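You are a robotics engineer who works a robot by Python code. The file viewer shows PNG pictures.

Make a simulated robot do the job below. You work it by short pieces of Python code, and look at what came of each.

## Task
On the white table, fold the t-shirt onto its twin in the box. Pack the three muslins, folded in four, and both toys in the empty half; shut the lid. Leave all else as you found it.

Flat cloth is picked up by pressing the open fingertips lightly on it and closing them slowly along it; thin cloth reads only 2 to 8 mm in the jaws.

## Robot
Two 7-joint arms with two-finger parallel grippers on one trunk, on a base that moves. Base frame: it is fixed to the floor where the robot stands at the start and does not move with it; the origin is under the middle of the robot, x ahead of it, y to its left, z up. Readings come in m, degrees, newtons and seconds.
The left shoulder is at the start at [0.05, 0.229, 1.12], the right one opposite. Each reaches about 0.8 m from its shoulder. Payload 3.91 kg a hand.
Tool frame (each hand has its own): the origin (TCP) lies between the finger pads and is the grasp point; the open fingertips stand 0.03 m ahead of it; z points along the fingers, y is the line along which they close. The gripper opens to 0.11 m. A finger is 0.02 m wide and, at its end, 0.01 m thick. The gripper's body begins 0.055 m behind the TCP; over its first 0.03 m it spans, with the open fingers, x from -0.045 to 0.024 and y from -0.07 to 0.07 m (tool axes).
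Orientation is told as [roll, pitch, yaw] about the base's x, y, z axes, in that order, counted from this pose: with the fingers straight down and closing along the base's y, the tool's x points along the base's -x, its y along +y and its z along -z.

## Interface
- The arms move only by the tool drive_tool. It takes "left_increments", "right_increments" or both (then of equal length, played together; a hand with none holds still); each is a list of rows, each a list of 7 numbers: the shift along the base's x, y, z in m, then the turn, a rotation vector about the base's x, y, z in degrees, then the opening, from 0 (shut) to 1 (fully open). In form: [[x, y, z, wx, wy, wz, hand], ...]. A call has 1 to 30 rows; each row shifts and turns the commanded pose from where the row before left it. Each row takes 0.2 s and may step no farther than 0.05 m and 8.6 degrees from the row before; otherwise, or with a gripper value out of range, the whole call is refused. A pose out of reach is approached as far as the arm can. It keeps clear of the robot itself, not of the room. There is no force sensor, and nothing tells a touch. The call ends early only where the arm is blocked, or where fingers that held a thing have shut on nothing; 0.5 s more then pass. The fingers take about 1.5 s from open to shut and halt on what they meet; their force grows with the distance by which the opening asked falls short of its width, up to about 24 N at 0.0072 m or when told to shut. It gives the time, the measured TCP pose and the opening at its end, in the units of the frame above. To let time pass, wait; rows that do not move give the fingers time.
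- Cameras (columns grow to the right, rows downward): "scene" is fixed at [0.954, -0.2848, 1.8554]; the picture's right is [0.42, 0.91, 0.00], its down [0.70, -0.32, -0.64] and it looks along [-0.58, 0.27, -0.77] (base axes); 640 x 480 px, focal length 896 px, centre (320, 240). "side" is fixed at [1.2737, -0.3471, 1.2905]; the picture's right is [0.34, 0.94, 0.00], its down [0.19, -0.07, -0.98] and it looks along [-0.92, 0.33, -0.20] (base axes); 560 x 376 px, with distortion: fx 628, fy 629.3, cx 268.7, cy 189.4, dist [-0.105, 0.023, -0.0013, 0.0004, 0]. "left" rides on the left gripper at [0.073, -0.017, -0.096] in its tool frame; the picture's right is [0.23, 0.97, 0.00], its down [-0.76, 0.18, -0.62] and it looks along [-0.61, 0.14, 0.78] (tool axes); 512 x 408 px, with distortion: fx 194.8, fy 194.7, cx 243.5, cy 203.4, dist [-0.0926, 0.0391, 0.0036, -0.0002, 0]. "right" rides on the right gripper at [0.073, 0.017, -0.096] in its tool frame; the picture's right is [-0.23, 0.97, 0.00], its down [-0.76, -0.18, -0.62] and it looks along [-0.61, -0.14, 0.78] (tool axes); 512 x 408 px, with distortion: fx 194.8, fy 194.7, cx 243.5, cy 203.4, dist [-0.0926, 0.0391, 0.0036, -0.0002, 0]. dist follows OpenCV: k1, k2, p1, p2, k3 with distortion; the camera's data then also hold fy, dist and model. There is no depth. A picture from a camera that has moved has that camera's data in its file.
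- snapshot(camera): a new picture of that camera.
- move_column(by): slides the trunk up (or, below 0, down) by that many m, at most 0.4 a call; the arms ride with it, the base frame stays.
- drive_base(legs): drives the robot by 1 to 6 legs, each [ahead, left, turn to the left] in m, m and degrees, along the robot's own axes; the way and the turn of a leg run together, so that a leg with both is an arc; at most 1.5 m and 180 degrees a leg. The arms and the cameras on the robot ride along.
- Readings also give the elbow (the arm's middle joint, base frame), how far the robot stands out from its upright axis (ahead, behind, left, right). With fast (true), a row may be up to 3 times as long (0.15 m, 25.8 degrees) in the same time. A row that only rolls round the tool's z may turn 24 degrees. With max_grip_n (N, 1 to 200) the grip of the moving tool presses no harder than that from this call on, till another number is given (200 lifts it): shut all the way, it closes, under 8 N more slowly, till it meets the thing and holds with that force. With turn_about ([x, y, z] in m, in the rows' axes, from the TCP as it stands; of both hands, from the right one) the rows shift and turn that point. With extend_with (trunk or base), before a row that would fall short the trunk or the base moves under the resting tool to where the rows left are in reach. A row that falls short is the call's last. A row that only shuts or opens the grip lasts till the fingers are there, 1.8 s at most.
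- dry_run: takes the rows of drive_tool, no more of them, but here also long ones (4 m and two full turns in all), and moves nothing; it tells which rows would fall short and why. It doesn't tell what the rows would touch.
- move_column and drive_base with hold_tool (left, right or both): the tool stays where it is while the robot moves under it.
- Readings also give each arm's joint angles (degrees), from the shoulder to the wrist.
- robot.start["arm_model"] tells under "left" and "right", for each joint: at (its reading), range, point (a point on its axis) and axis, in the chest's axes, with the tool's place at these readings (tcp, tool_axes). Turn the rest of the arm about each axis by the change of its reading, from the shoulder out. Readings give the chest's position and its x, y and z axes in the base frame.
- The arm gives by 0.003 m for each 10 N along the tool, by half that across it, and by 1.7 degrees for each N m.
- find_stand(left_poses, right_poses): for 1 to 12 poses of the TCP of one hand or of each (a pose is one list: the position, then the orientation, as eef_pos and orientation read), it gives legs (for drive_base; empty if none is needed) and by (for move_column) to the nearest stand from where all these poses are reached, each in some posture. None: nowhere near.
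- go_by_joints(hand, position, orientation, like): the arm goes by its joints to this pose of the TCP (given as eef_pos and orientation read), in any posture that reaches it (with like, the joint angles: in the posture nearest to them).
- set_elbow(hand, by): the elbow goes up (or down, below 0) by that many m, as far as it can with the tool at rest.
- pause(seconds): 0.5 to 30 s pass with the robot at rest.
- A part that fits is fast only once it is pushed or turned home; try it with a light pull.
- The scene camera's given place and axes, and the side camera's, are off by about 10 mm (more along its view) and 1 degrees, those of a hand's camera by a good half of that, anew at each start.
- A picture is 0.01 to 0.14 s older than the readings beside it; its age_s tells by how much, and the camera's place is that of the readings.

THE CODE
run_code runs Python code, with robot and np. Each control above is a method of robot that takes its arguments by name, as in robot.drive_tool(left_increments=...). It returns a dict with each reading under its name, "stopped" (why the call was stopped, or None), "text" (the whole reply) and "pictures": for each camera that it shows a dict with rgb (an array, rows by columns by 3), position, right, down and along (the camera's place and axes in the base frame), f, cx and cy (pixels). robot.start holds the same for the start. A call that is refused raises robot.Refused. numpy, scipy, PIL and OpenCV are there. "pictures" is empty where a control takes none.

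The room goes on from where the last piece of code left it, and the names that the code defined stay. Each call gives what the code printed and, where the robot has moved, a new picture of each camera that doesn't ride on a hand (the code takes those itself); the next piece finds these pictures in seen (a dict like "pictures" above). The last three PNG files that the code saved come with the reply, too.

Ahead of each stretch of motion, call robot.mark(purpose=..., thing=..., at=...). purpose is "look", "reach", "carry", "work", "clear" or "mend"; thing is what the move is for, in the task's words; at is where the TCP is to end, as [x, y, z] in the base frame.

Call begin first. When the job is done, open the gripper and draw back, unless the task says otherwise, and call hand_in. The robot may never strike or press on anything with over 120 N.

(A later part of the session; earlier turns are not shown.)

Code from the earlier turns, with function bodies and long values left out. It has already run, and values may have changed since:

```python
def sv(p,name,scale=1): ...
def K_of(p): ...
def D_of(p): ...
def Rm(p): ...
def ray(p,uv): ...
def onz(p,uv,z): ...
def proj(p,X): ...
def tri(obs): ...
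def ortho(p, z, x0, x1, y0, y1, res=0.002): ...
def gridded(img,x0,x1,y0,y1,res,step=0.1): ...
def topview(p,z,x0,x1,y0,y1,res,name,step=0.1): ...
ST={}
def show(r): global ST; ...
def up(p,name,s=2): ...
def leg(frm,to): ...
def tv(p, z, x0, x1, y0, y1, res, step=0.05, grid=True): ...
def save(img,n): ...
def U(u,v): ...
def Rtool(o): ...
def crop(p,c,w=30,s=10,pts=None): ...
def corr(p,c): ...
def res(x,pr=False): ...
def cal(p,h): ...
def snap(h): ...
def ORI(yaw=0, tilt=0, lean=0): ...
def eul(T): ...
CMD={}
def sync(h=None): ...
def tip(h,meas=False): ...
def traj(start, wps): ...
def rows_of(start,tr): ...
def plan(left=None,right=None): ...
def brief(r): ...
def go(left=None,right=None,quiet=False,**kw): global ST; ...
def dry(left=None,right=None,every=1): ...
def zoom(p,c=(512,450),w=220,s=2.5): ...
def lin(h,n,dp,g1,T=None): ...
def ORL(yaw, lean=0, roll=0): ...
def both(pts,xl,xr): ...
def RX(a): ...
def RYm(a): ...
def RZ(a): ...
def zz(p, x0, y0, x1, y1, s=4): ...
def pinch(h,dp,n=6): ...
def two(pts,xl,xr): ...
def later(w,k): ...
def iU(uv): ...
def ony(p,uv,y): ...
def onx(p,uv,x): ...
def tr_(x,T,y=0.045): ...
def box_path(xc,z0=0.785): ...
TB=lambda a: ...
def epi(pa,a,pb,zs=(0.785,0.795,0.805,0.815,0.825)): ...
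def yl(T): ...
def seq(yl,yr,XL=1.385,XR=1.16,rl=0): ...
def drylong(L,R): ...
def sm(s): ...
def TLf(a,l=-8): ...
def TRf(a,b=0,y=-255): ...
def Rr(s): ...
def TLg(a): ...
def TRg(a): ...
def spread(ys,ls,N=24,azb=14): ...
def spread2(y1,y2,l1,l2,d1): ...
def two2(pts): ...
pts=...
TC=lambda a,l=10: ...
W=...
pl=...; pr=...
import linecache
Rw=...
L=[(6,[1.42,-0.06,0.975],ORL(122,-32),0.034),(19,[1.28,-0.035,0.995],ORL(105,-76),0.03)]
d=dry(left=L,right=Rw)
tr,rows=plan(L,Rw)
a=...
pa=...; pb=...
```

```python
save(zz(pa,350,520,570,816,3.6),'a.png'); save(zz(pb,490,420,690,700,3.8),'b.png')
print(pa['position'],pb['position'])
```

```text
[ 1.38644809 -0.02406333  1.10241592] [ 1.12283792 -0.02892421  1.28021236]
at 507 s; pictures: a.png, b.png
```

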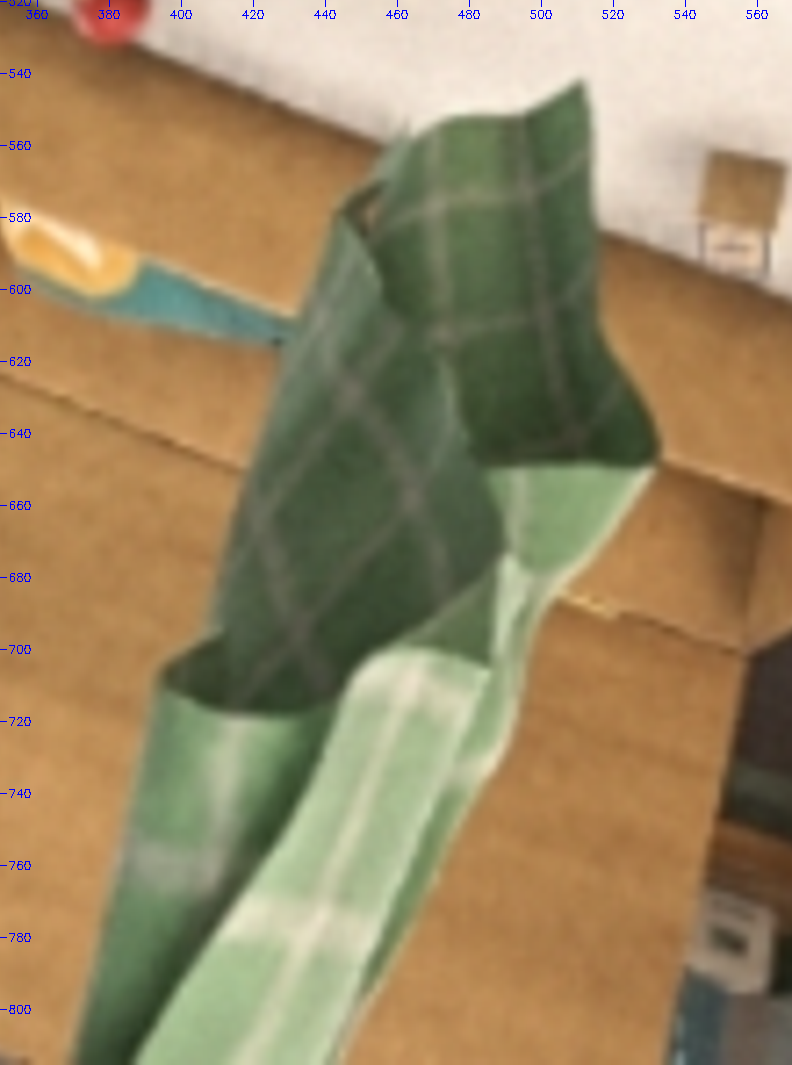

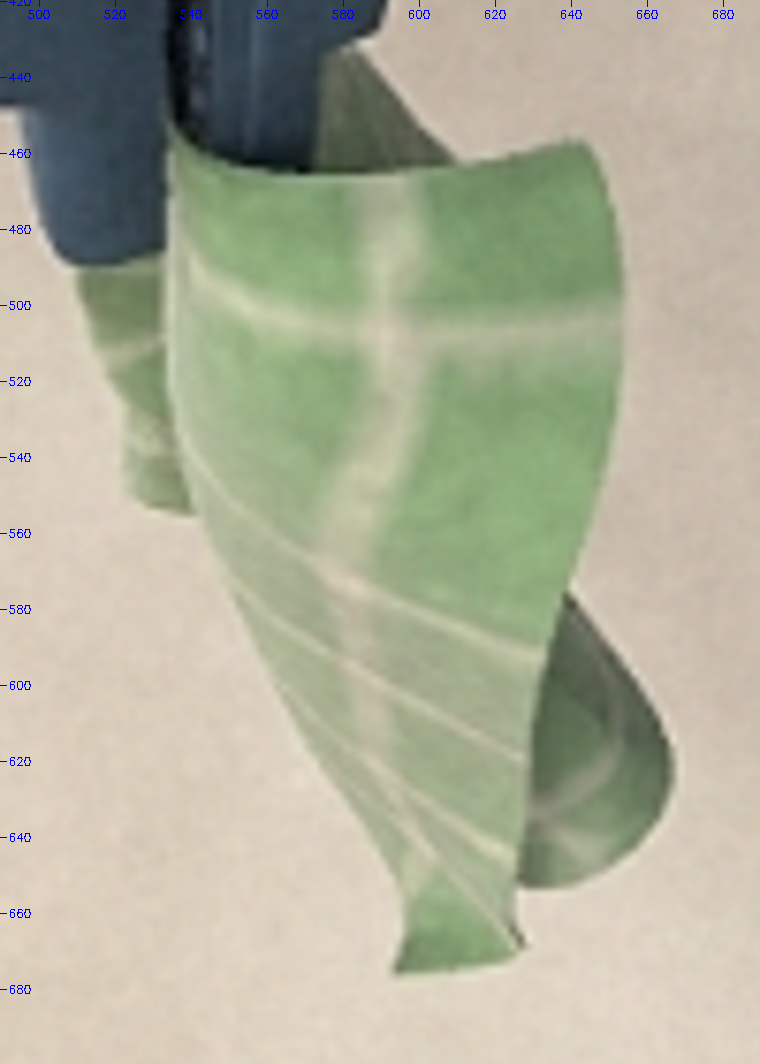

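```python
for nm,a,b in [('tip',(490,675),(594,676)),('tip2',(485,705),(594,676)),('bend',(450,705),(628,669)),('bend2',(462,699),(628,669)),('cross5',(463,708),(600,645)),('cross4',(437,778),(588,621)),('hem4',(410,772),(626,648)),('bulge',(396,712),(667,622))]:
    print(nm,tri([(pa,U(*a)),(pb,U(*b))]))
im=zz(pa,400,630,560,816,5.5); save(im,'a.png')
```

```text
tip (array([ 1.15291407, -0.06580336,  1.03623017]), [5.9, 5.7])
tip2 (array([ 1.15145187, -0.06565634,  1.0492593 ]), [4.0, 4.0])
bend (array([ 1.15233637, -0.04803993,  1.05438575]), [3.5, 3.5])
bend2 (array([ 1.15304051, -0.05062427,  1.05015076]), [1.3, 1.3])
cross5 (array([ 1.13872132, -0.05726363,  1.051039  ]), [4.3, 4.3])
cross4 (array([ 1.12579299, -0.05602654,  1.07890518]), [3.9, 4.1])
hem4 (array([ 1.14086495, -0.04225849,  1.081448  ]), [4.9, 5.1])
bulge (array([ 1.13754666, -0.02328239,  1.06191904]), [2.3, 2.4])
at 507 s; pictures: a.png
```

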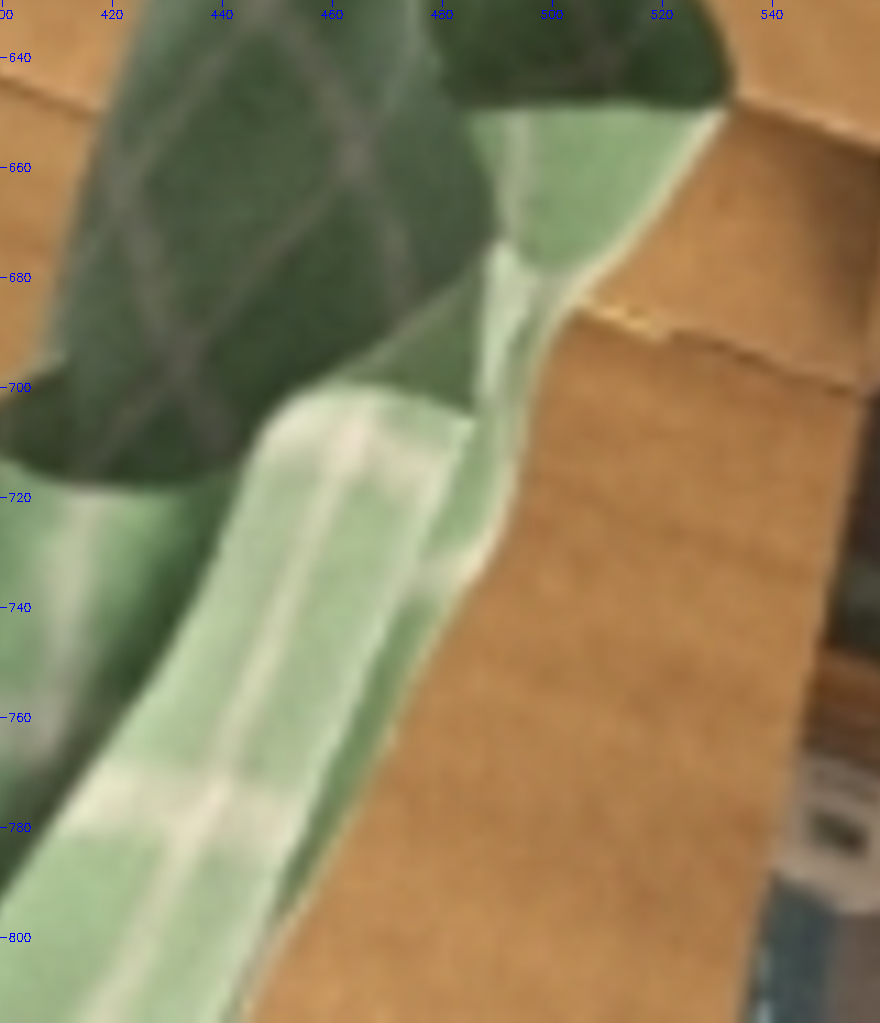

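```python
pa1=pa; pb1=pb
TL=ORL(102,-80); f=TL[:,2]
Cc=np.array([1.154,-0.057,1.047])
L=[(7,Cc-0.035*f,TL,0.04)]
d=dry(left=L)
if 'every row' in d['text']:
    robot.mark(purpose='reach',thing='green muslin',at=[1.165,-0.055,1.049])
    go(left=L)
    pa=snap('left'); pb=snap('right')
    save(zz(pa,380,420,680,816,2.7),'a.png'); save(zz(pb,520,560,760,816,3.8),'b.png')
```

```text
rows 7 every 1 every row is in reach
t=508.7 stopped=None
 left tip [ 1.1863 -0.0503  1.0543] (cmd [ 1.1877 -0.0498  1.0531]) ori [0.9, 80.3, 12.8] grip 0.0400 elbow [1.5529, 0.2519, 1.1091] q [85.6, 65.4, -89.5, 100.3, -13.3, 43.5, -84.1]
 right tip [ 1.0687 -0.0496  1.1509] (cmd [ 1.07 -0.05  1.15]) ori [18.1, 8.1, -179.6] grip 0.0020 elbow [0.777, 0.1169, 1.2469] q [113.6, 11.8, -77.7, 78.7, -84.5, 97.0, -19.4]
at 509 s; pictures: scene, side, a.png, b.png
```

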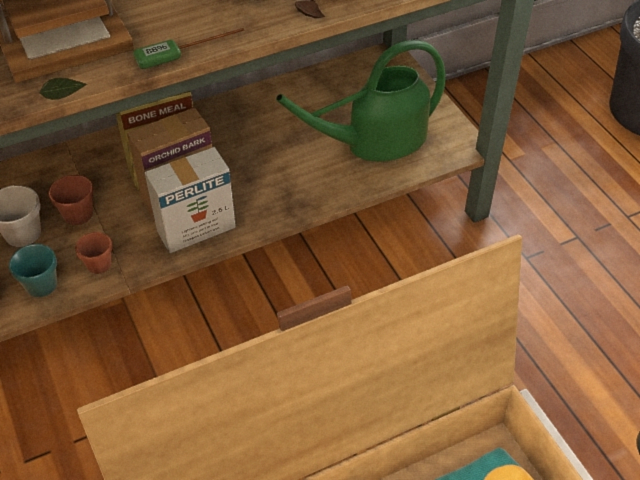

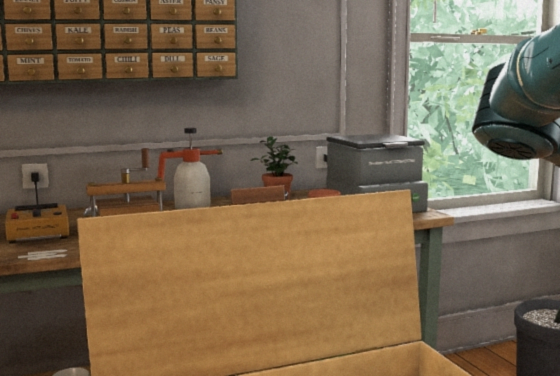

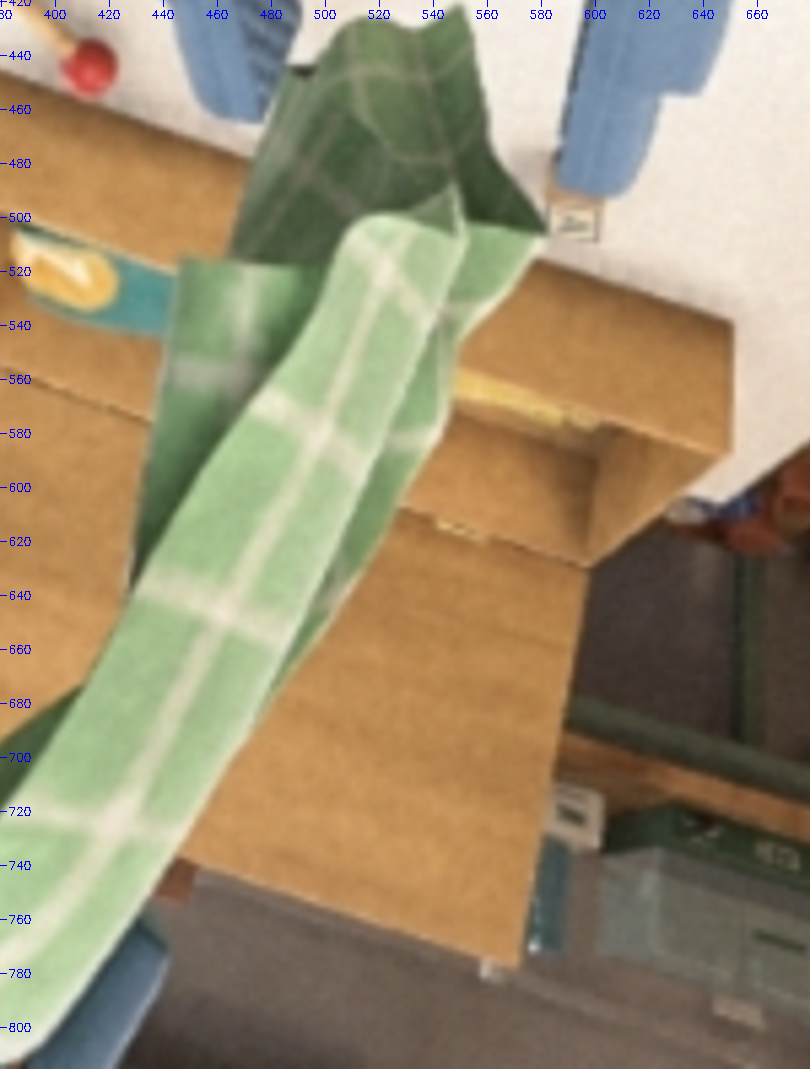

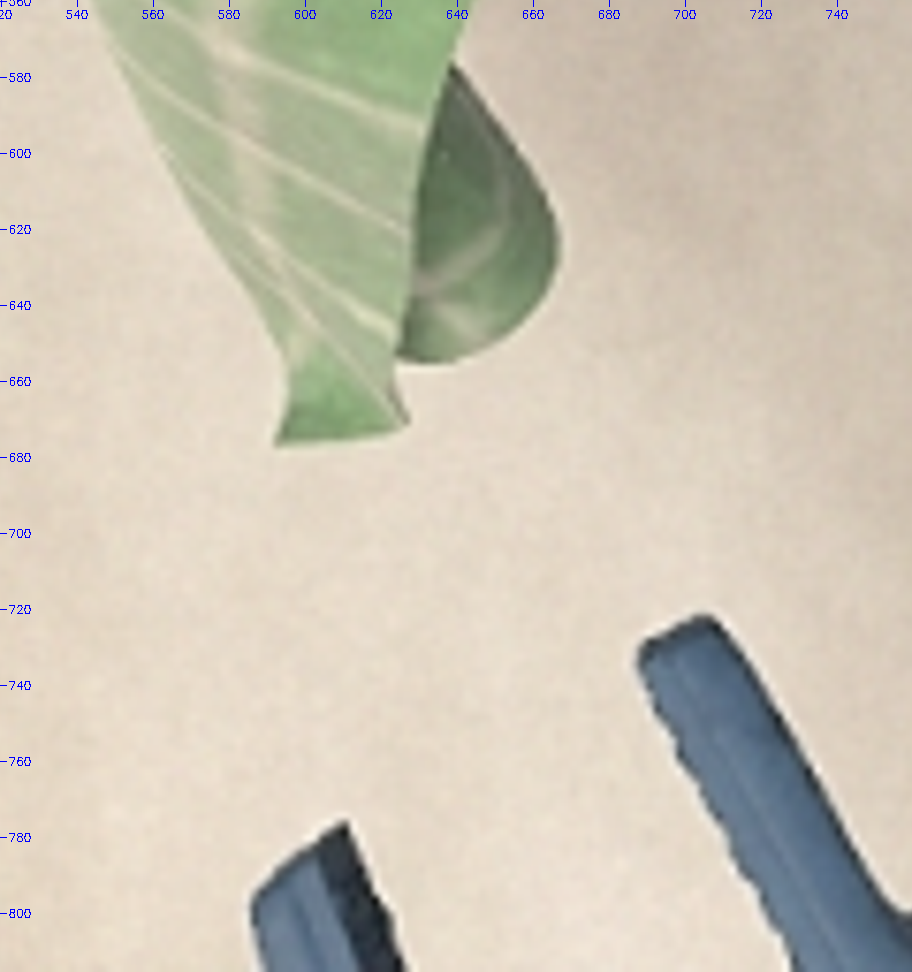

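```python
t0=tip('left',True); Tm=Rtool(ST['left_orientation'])
# right-camera offset from the left fingertips as the right camera sees them
for nm,P,uv in [('+y tip',t0+Tm@np.array([0,0.02,0]),None),('-y tip',t0+Tm@np.array([0,-0.02,0]),None)]:
    q=proj(pb,P)[0]; print(nm,P.round(3),np.round(iU(*q),0))
pts={'tip':((490,675),(548,487)),'kink':((485,705),(552,507)),'hem5':((448,707),(508,506)),'cross5':((463,708),(521,520)),'cross4':((437,778),(497,582)),'hem4':((410,772),(474,568)),'Abulge':((396,712),(446,516)),'edge':((532,650),(582,506)),'roll':((490,728),(545,581))}
for nm,(a,b) in pts.items():
    P,e=tri([(pa1,U(*a)),(pa,U(*b))]); print(nm,P.round(4),e,'tool',(Tm.T@(P-t0)).round(4),'in right',np.round(iU(*proj(pb,P)[0]),0))
save(zz(pa,480,465,600,600,7.5),'a.png')
```

```text
Traceback (most recent call last):
  File "code207", line 4, in <module>
    q=proj(pb,P)[0]; print(nm,P.round(3),np.round(iU(*q),0))
                                                  ~~^^^^
TypeError: iU() takes 1 positional argument but 2 were given
at 509 s; pictures: none, as the robot has not moved
```

```python
for nm,P in [('+y tip',t0+Tm@np.array([0,0.02,0])),('-y tip',t0+Tm@np.array([0,-0.02,0]))]:
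    q=proj(pb,P)[0]; print(nm,P.round(3),np.round(iU(q),0))
pts={'tip':((490,675),(548,487)),'kink':((485,705),(552,507)),'hem5':((448,707),(508,506)),'cross5':((463,708),(521,520)),'cross4':((437,778),(497,582)),'hem4':((410,772),(474,568)),'Abulge':((396,712),(446,516)),'edge':((532,650),(582,506)),'roll':((490,728),(545,581))}
for nm,(a,b) in pts.items():
    P,e=tri([(pa1,U(*a)),(pa,U(*b))]); print(nm,P.round(4),e,'tool',(Tm.T@(P-t0)).round(4),'in right',np.round(iU(proj(pb,P)[0]),0))
save(zz(pa,480,465,600,600,7.5),'a.png')
```

```text
+y tip [ 1.182 -0.031  1.054] [[695. 728.]]
-y tip [ 1.19  -0.07   1.054] [[620. 772.]]
tip [ 1.1435 -0.0617  1.0325] [0.5, 0.6] tool [-0.0141 -0.0024  0.0472] in right [[606. 649.]]
kink [ 1.1509 -0.0637  1.0483] [1.8, 2.0] tool [ 0.0004 -0.0058  0.0379] in right [[605. 670.]]
hem5 [ 1.1489 -0.0452  1.0543] [1.0, 1.1] tool [0.0059 0.0127 0.035 ] in right [[637. 657.]]
cross5 [ 1.133  -0.0541  1.0492] [0.6, 0.6] tool [0.0038 0.0073 0.053 ] in right [[610. 628.]]
cross4 [ 1.1226 -0.0528  1.078 ] [0.2, 0.2] tool [0.0339 0.0107 0.0579] in right [[600. 609.]]
hem4 [ 1.1329 -0.0396  1.08  ] [1.5, 1.6] tool [0.0337 0.0215 0.045 ] in right [[635. 624.]]
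Abulge [ 1.1354 -0.0207  1.0617] [0.3, 0.3] tool [0.0145 0.0395 0.0419] in right [[675. 614.]]
edge [ 1.0747 -0.0973  0.9866] [0.1, 0.1] tool [-0.0467 -0.0232  0.1286] in right [[535. 555.]]
roll [ 1.0514 -0.0862  1.0376] [0.5, 0.5] tool [ 0.007  -0.0073  0.1401] in right [[522. 507.]]
at 509 s; pictures: a.png
```

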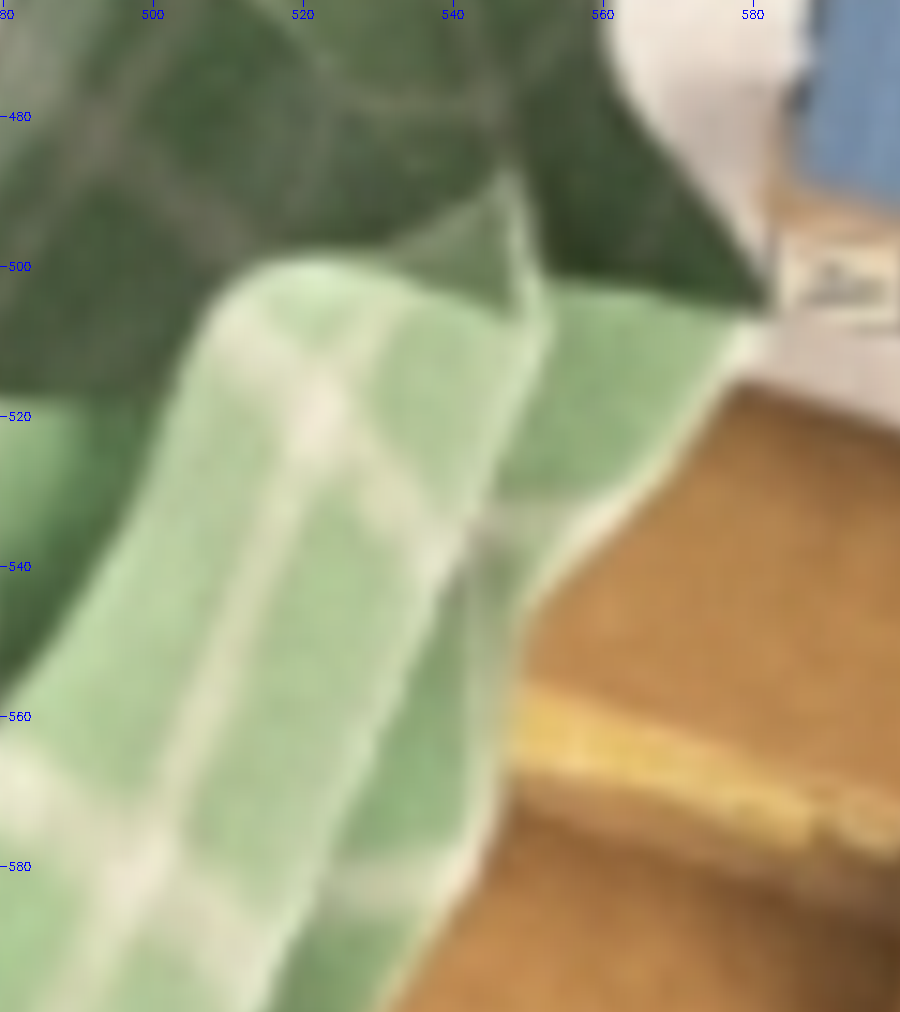

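```python
R0=CMD['right'][1]
Rw=[(6,[1.075,-0.06,1.15],RZ(33)@R0,0),(12,[1.08,-0.07,1.15],RZ(66)@R0,0)]
L=[(12,[1.19,0.0,1.05],ORL(102,-80),0.034)]
d=dry(left=L,right=Rw)
if 'every row' in d['text']:
    robot.mark(purpose='mend',thing='green muslin',at=[1.07,-0.07,1.178])
    pa2=pa
    go(left=L,right=Rw); robot.pause(seconds=0.5)
    pa=snap('left'); pb=snap('right')
    save(zz(pa,380,420,680,816,2.7),'a.png'); save(zz(pb,440,420,760,816,2.7),'b.png')
```

```text
rows 12 every 1 every row is in reach
Traceback (most recent call last):
  File "code209", line 8, in <module>
    go(left=L,right=Rw); robot.pause(seconds=0.5)
    ~~^^^^^^^^^^^^^^^^^
  File "code14", line 51, in go
    if not kw.get('fast'): assert ms<=0.05 and mr<=8.6,(k,ms,mr)
                                  ^^^^^^^^^^^^^^^^^^^^
AssertionError: ('left_increments', np.float64(0.006971647631796501), np.float64(17.481855445597304))
at 509 s; pictures: scene, side
```

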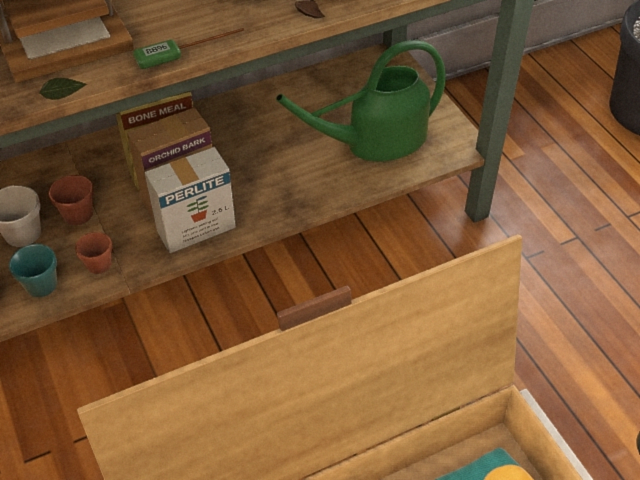

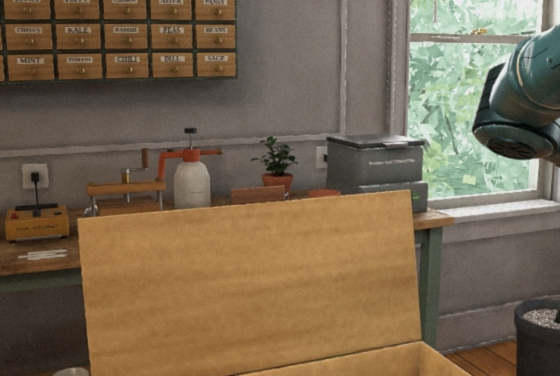

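```python
R0=np.array([[-1,0,0],[0,1,0],[0,0,-1.]])
assert np.allclose(ORL(102,-80),CMD['left'][1],atol=1e-6)
Tq=CMD['right'][1]
Rw=[(6,[1.075,-0.06,1.15],RZ(33)@Tq,0),(12,[1.08,-0.07,1.15],RZ(66)@Tq,0)]
L=[(12,[1.19,0.0,1.05],ORL(102,-80),0.034)]
d=dry(left=L,right=Rw)
if 'every row' in d['text']:
    robot.mark(purpose='mend',thing='green muslin',at=[1.07,-0.07,1.178])
    go(left=L,right=Rw); robot.pause(seconds=0.5)
    pa=snap('left'); pb=snap('right')
    save(zz(pa,380,420,680,816,2.7),'a.png'); save(zz(pb,440,420,760,816,2.7),'b.png')
```

```text
rows 12 every 1 every row is in reach
t=511.5 stopped=None
 left tip [ 1.1887 -0.0014  1.0515] (cmd [ 1.19 -0.    1.05]) ori [0.6, 80.3, 12.7] grip 0.0340 elbow [1.57, 0.291, 1.109] q [83.9, 73.4, -88.8, 111.7, -14.1, 39.9, -84.0]
 right tip [ 1.0777 -0.0697  1.1503] (cmd [ 1.08 -0.07  1.15]) ori [18.2, 8.1, -113.4] grip 0.0020 elbow [0.8009, 0.102, 1.2159] q [106.6, 7.3, -69.1, 57.6, -75.9, 101.4, -97.3]
at 512 s; pictures: scene, side, a.png, b.png
```

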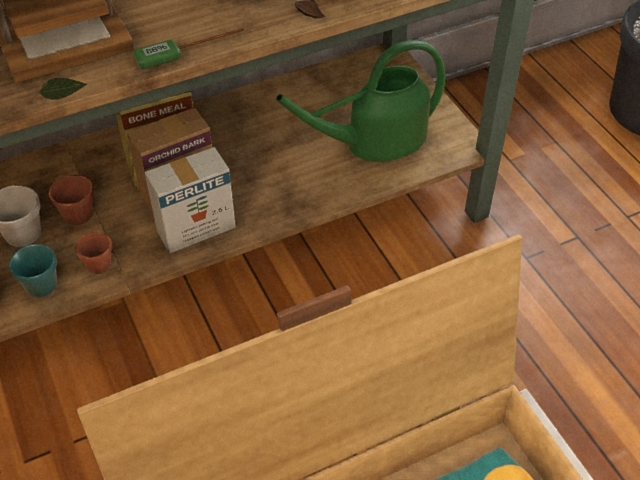

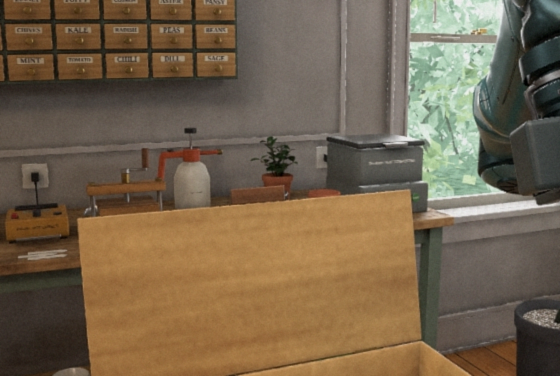

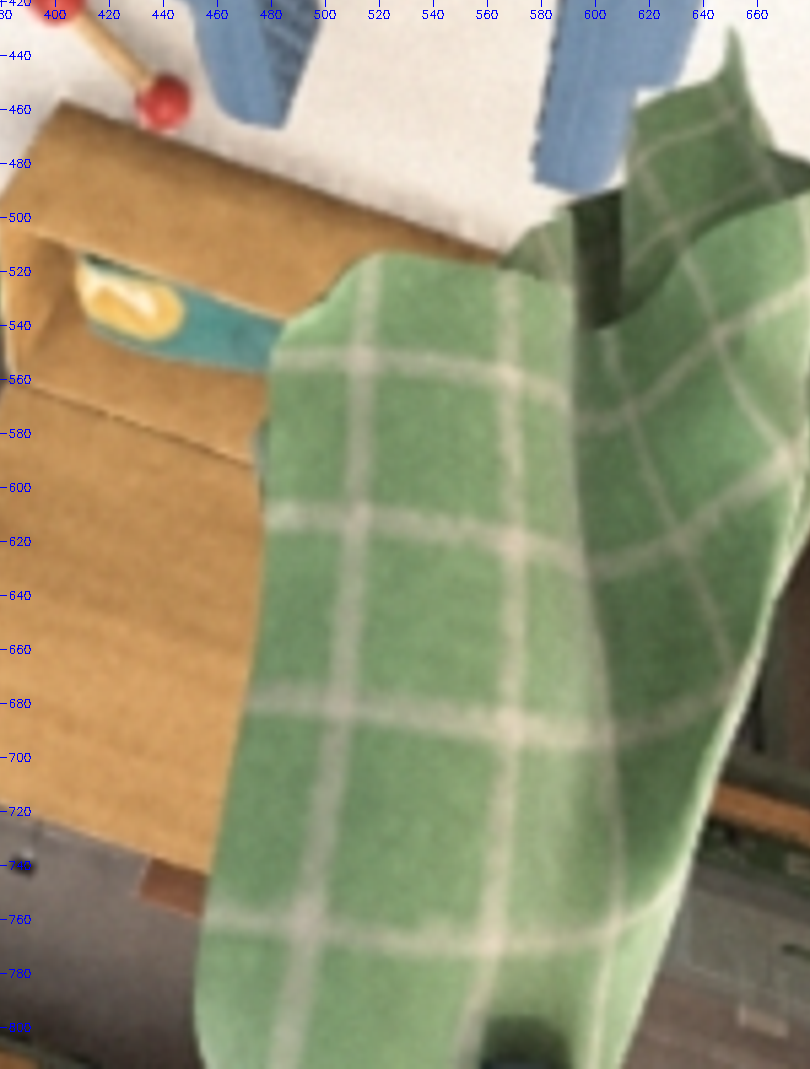

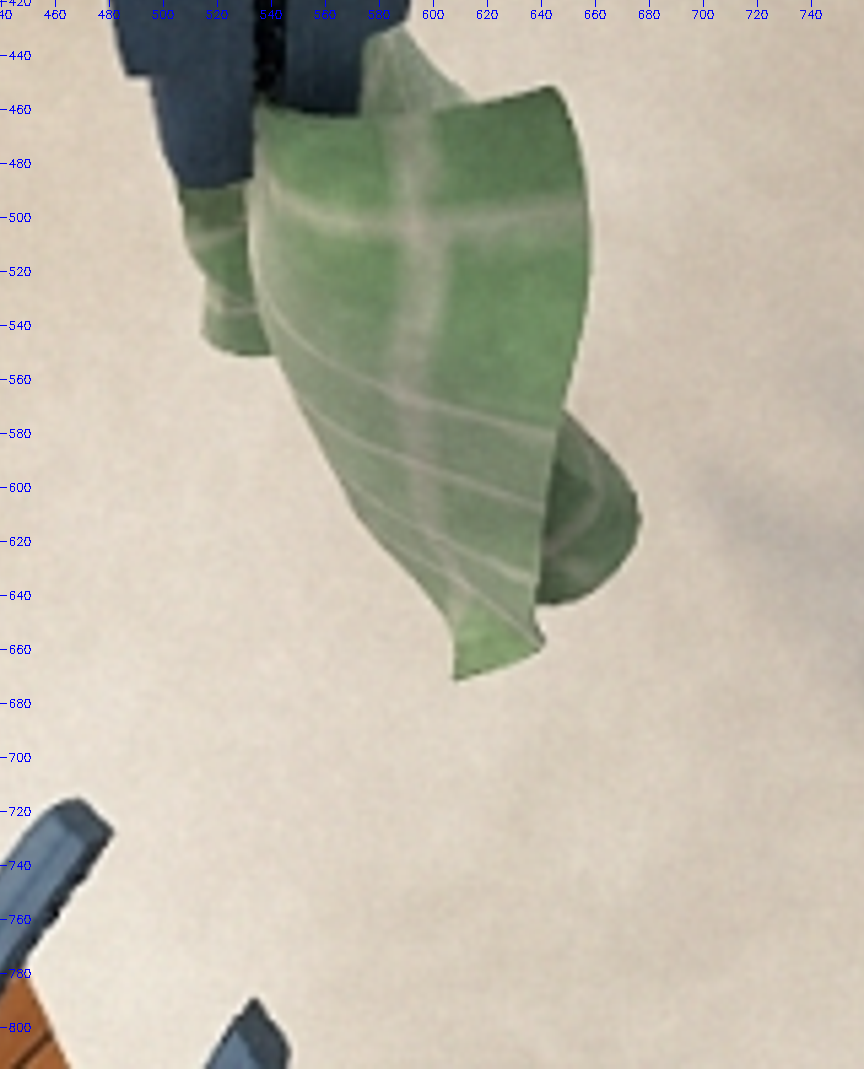

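```python
Rw=[(10,[1.075,-0.08,1.15],RZ(10)@Tq,0)]
TL=ORL(122,-80)
L=[(10,[1.184,-0.047,1.055],TL,0.04)]
d=dry(left=L,right=Rw)
if 'every row' in d['text']:
    robot.mark(purpose='reach',thing='green muslin',at=[1.16,-0.06,1.053])
    go(left=L,right=Rw); robot.pause(seconds=0.5)
    pa=snap('left'); pb=snap('right')
    save(zz(pa,420,420,660,700,3.6),'a.png'); save(zz(pb,480,560,760,816,3.4),'b.png')
    t0=tip('left',True); Tm=Rtool(ST['left_orientation'])
    g0=np.array([1.07,-0.05,0]); g1=np.array([1.075,-0.08,0])
    for nm,P in [('cross5',(1.133,-0.0541,1.0492)),('hem5',(1.1489,-0.0452,1.0543)),('kink',(1.1509,-0.0637,1.0483)),('low',(1.1435,-0.0617,1.0325)),('Abulge',(1.1354,-0.0207,1.0617))]:
        Q=g1+RZ(10)@(np.array(P)-g0); print(nm,Q.round(4),np.round(iU(proj(pa,Q)[0]),0),(Tm.T@(Q-t0)).round(4))
```

```text
rows 10 every 1 every row is in reach
t=515.9 stopped=None
 left tip [ 1.183  -0.0476  1.0565] (cmd [ 1.184 -0.047  1.055]) ori [0.8, 80.1, 32.9] grip 0.0400 elbow [1.569, 0.288, 1.121] q [91.7, 72.8, -97.1, 119.3, -26.3, 12.4, -67.3]
 right tip [ 1.0734 -0.0793  1.1505] (cmd [ 1.075 -0.08   1.15 ]) ori [18.1, 8.3, -169.7] grip 0.0020 elbow [0.7868, 0.1111, 1.237] q [111.4, 9.9, -76.5, 70.3, -85.0, 95.4, -35.3]
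cross5 [ 1.1378 -0.0731  1.0492] [[531. 518.]] [0.0017 0.0024 0.0523]
hem5 [ 1.1519 -0.0616  1.0543] [[525. 504.]] [0.0036 0.0047 0.0336]
kink [ 1.157  -0.0794  1.0483] [[565. 508.]] [-0.0014 -0.0132  0.0397]
low [ 1.1494 -0.0788  1.0325] [[560. 488.]] [-0.0159 -0.0086  0.0484]
Abulge [ 1.1343 -0.0398  1.0617] [[462. 508.]] [0.0114 0.0325 0.0356]
at 517 s; pictures: scene, side, a.png, b.png
```

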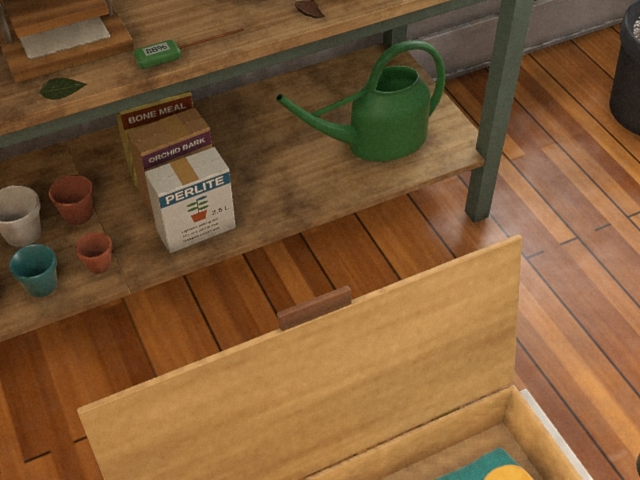

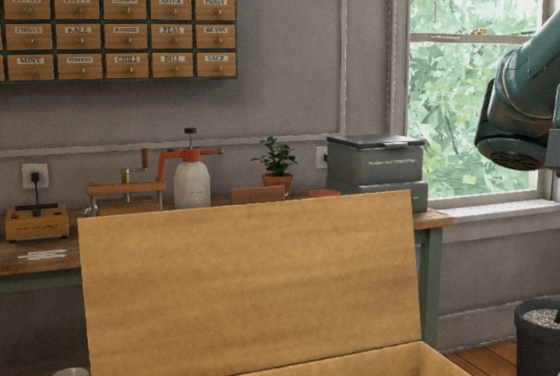

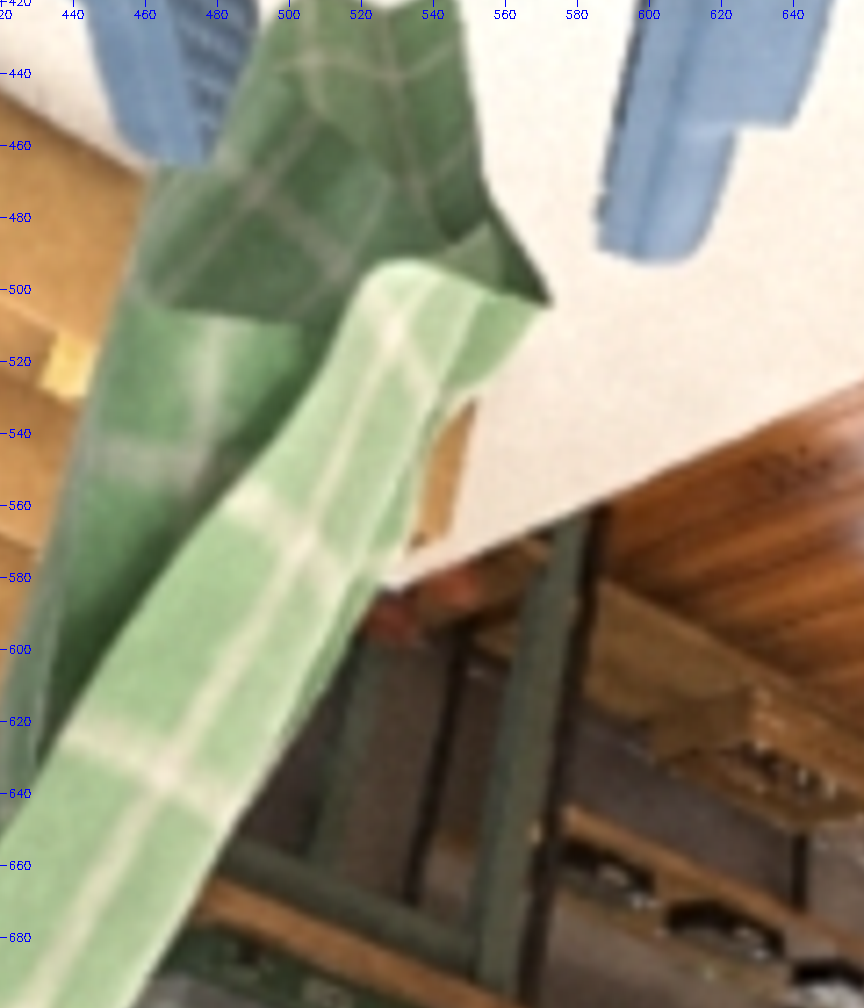

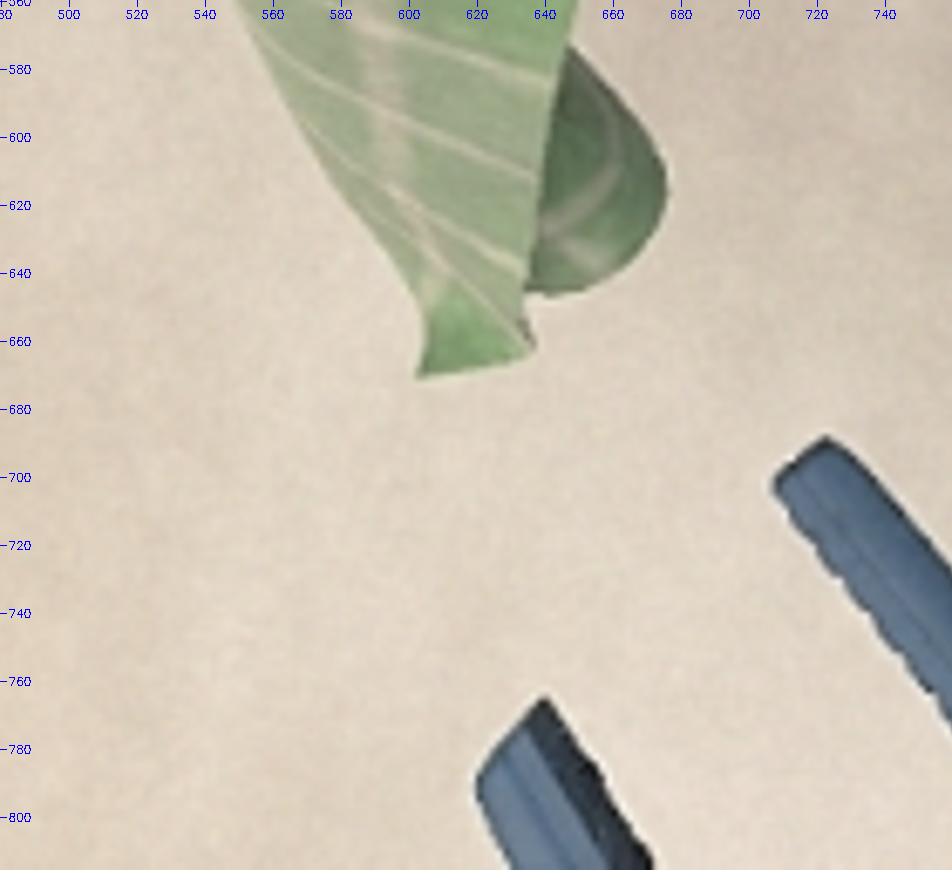

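```python
p0=tip('left'); T=CMD['left'][1]
p1=p0+T@np.array([-0.005,-0.003,0.055])
L=[(2,p0+T@np.array([-0.005,-0.003,0.022]),None,0.031),(5,p1,None,0.03),(8,p1+T@np.array([0,0.003,0.0005]),None,0),(9,p1+T@np.array([0,0.003,0.001]),None,0)]
d=dry(left=L)
if 'every row' in d['text']:
    go(left=L)
    pa=snap('left'); pb=snap('right')
    save(zz(pa,420,380,660,660,3.6),'a.png'); save(zz(pb,520,520,760,776,3.6),'b.png')
```

```text
rows 9 every 1 every row is in reach
t=524.2 stopped=None
 left tip [ 1.1364 -0.0769  1.0415] (cmd [ 1.138  -0.0758  1.0404]) ori [0.9, 80.0, 32.8] grip 0.0024 elbow [1.5429, 0.2349, 1.12] q [90.8, 62.0, -98.7, 114.2, -27.3, 6.3, -66.4]
 right tip [ 1.0732 -0.0795  1.1505] (cmd [ 1.075 -0.08   1.15 ]) ori [18.1, 8.3, -169.6] grip 0.0020 elbow [0.7868, 0.1111, 1.237] q [111.4, 9.9, -76.5, 70.3, -85.0, 95.4, -35.5]
at 524 s; pictures: scene, side, a.png, b.png
```

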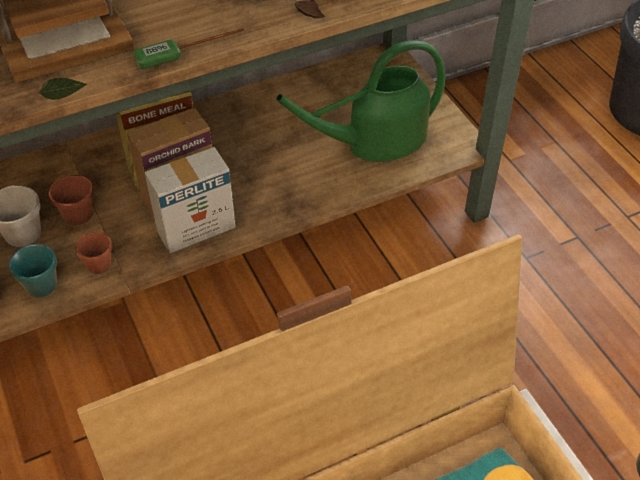

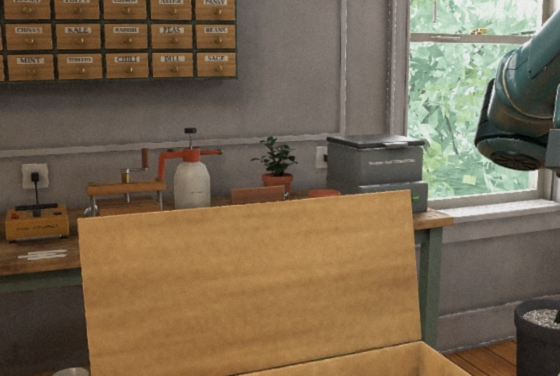

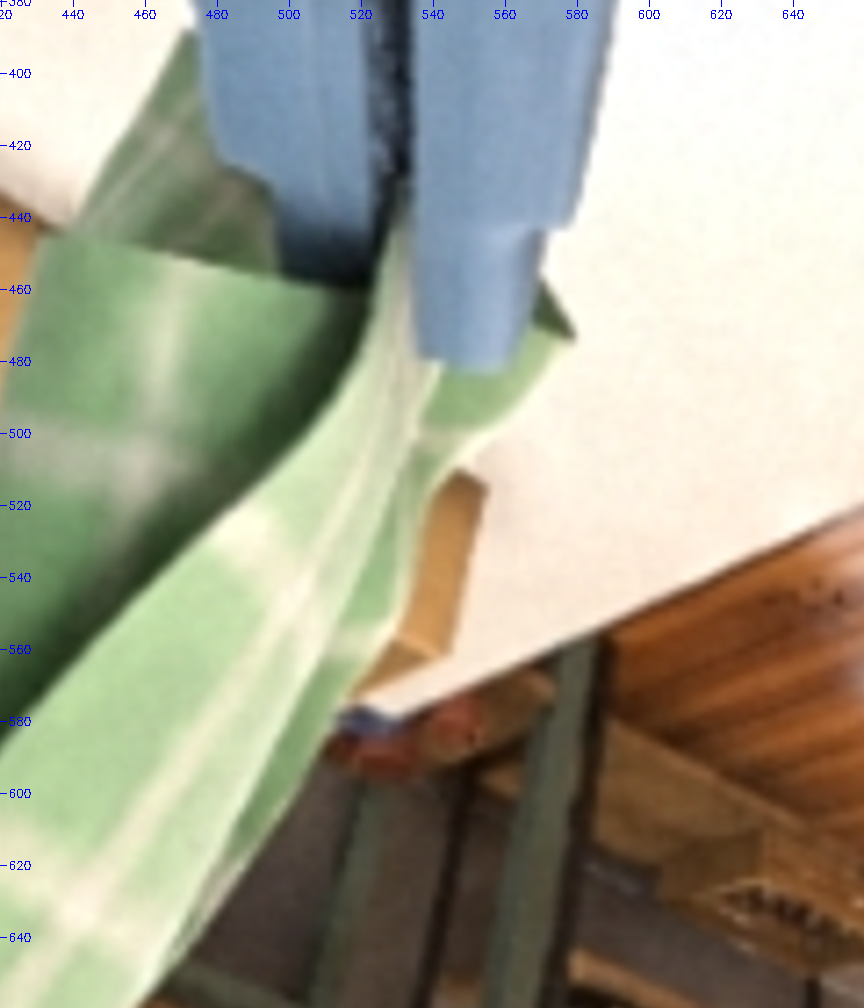

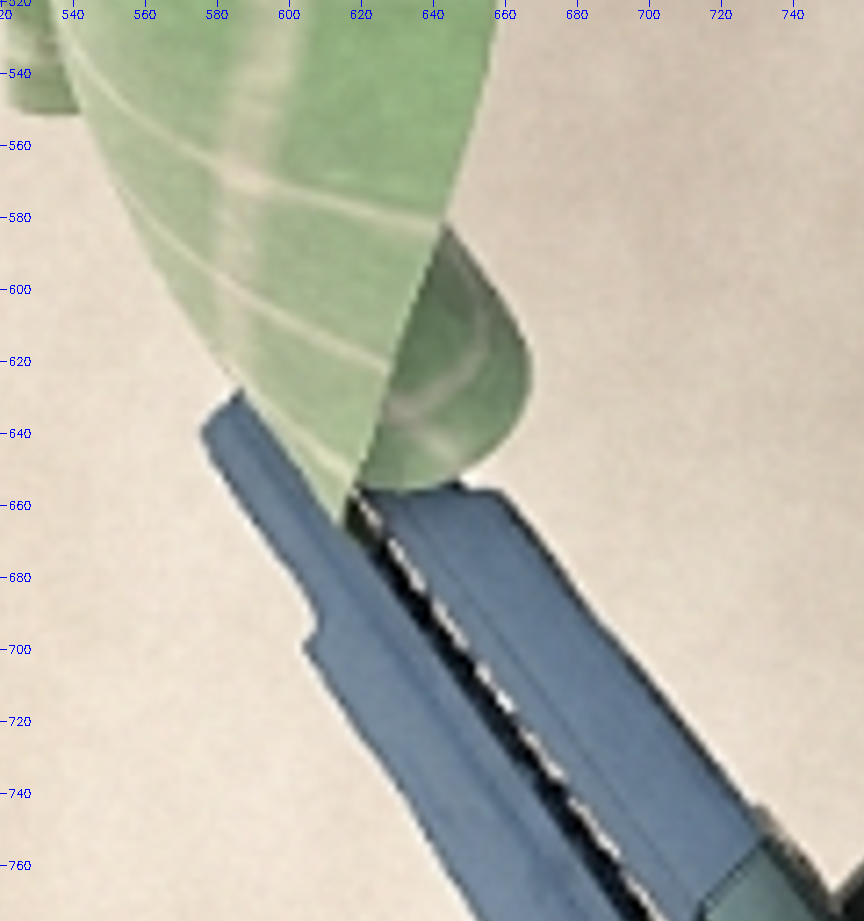

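```python
Tn=CMD['right'][1]
Rw=[(3,[1.072,-0.08,1.153],Tn,0.022),(6,[1.035,-0.07,1.175],RX(-14)@ORL(-88,-18),0.03),(12,[0.97,-0.04,1.10],RX(-6)@ORL(-102,-52),0.034),(19,[0.97,-0.01,0.99],ORL(-108,-86),0.034)]
L=[(4,[1.142,-0.075,1.043],ORL(120,-80),0),(8,[1.175,-0.07,1.075],ORL(108,-72),0),(13,[1.19,-0.062,1.15],ORL(100,-50),0),(19,[1.18,-0.06,1.21],RX(-10)@ORL(100,-26),0)]
d=dry(left=L,right=Rw)
tr,rows=plan(L,Rw)
for k,v in rows.items():
    a=np.array(v); print(k,np.linalg.norm(a[:,:3],axis=1).max(),np.linalg.norm(a[:,3:6],axis=1).max())
if 'every row' in d['text']:
    robot.mark(purpose='mend',thing='green muslin',at=[1.193,-0.053,1.236])
    go(left=L,right=Rw); robot.pause(seconds=0.5)
    pa=snap('left'); pb=snap('right')
    up(pa,'l.png'); up(pb,'r.png')
```

```text
rows 19 every 1 every row is in reach
left_increments 0.019071262454433007 4.79283569138281
right_increments 0.02376038510751368 6.499905088588554
t=528.6 stopped=None
 left tip [ 1.1785 -0.0611  1.2116] (cmd [ 1.18 -0.06  1.21]) ori [-11.1, 27.4, 5.1] grip 0.0024 elbow [1.449, 0.211, 1.299] q [135.0, 36.8, -106.5, 78.8, -47.4, 80.4, -39.5]
 right tip [ 0.9683 -0.0097  0.9904] (cmd [ 0.97 -0.01  0.99]) ori [-4.4, 86.1, 157.7] grip 0.0336 elbow [0.5661, 0.2872, 0.9801] q [33.5, 57.8, -43.1, 114.6, -45.4, 30.3, -69.8]
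at 530 s; pictures: scene, side, l.png, r.png
```

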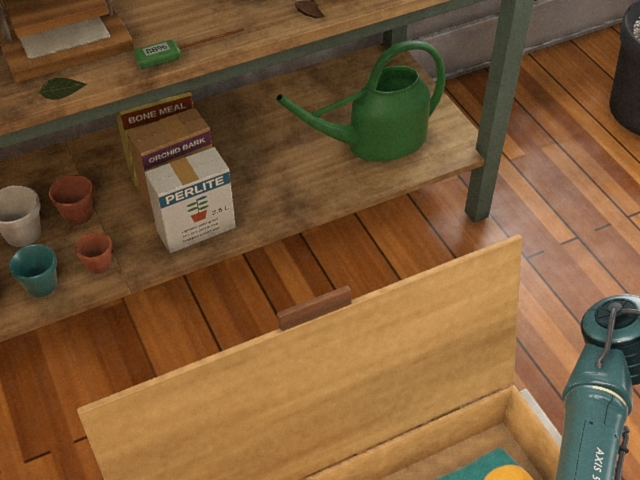

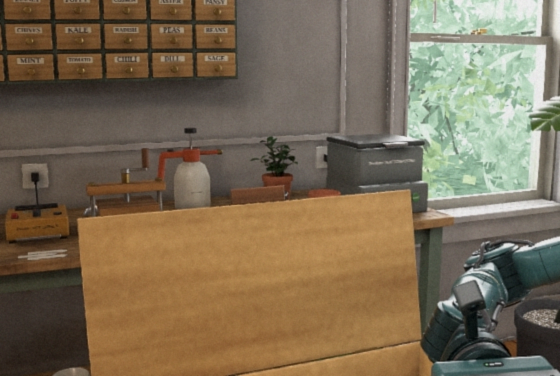

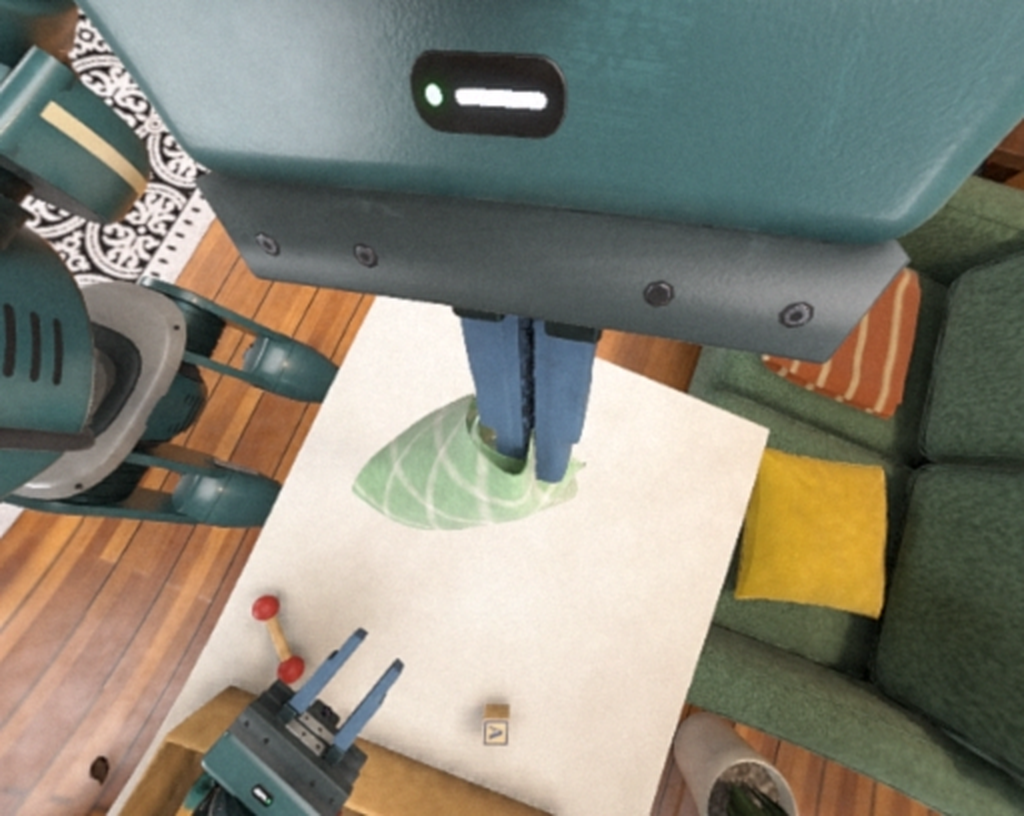

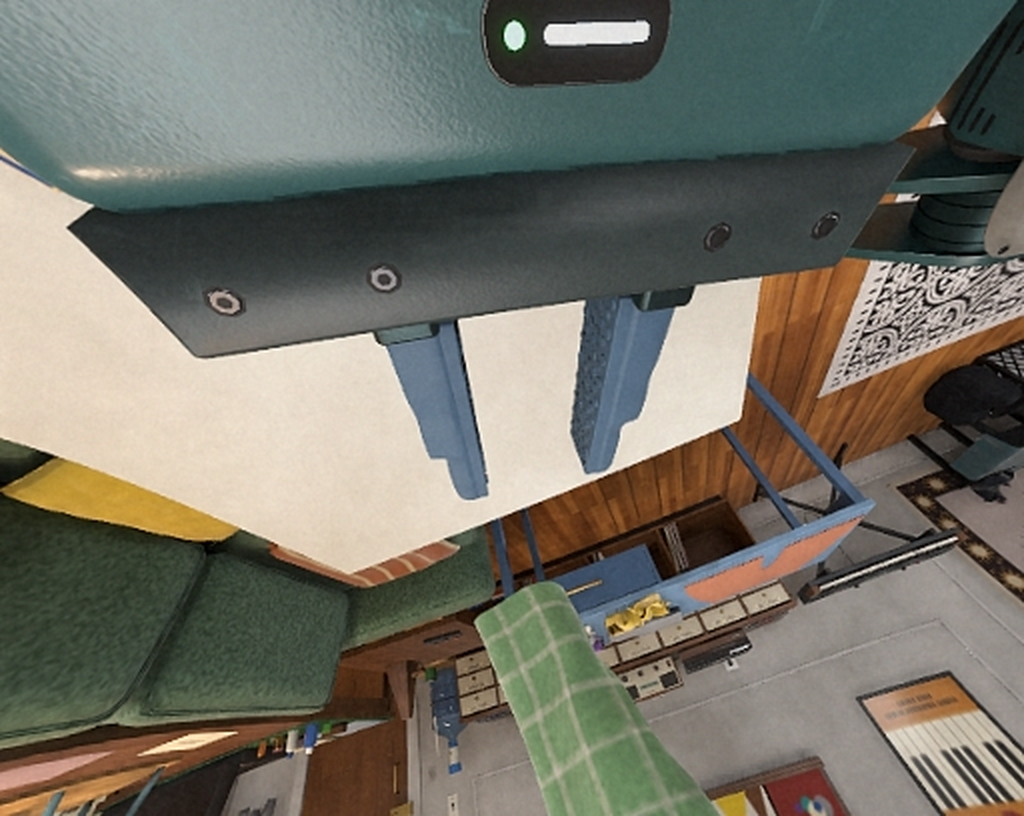

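```python
save(zz(pa,340,370,610,550,4),'a.png'); save(zz(pb,440,550,740,816,3.4),'b.png')
print(pb['position'])
for uv in [(475,622),(555,583),(530,585),(550,816),(718,816)]:
    print(uv,np.round(onx(pb,U(*uv),1.17),3))
for uv in [(355,485),(585,463),(575,495)]:
    print(uv,[np.round(onz(pa,U(*uv),z),3).tolist() for z in (0.92,1.0,1.05,1.1)])
```

```text
[0.85301383 0.00869826 1.07170526]
(475, 622) [ 1.17  -0.129  0.983]
(555, 583) [ 1.17  -0.056  0.974]
(530, 585) [ 1.17  -0.076  0.969]
(550, 816) [ 1.17  -0.097  1.106]
(718, 816) [ 1.170e+00 -1.000e-03  1.124e+00]
(355, 485) [[1.093, 0.102, 0.92], [1.107, 0.073, 1.0], [1.115, 0.056, 1.05], [1.124, 0.038, 1.1]]
(585, 463) [[1.212, -0.128, 0.92], [1.205, -0.114, 1.0], [1.2, -0.106, 1.05], [1.195, -0.098, 1.1]]
(575, 495) [[1.175, -0.13, 0.92], [1.174, -0.116, 1.0], [1.173, -0.108, 1.05], [1.172, -0.099, 1.1]]
at 530 s; pictures: a.png, b.png
```

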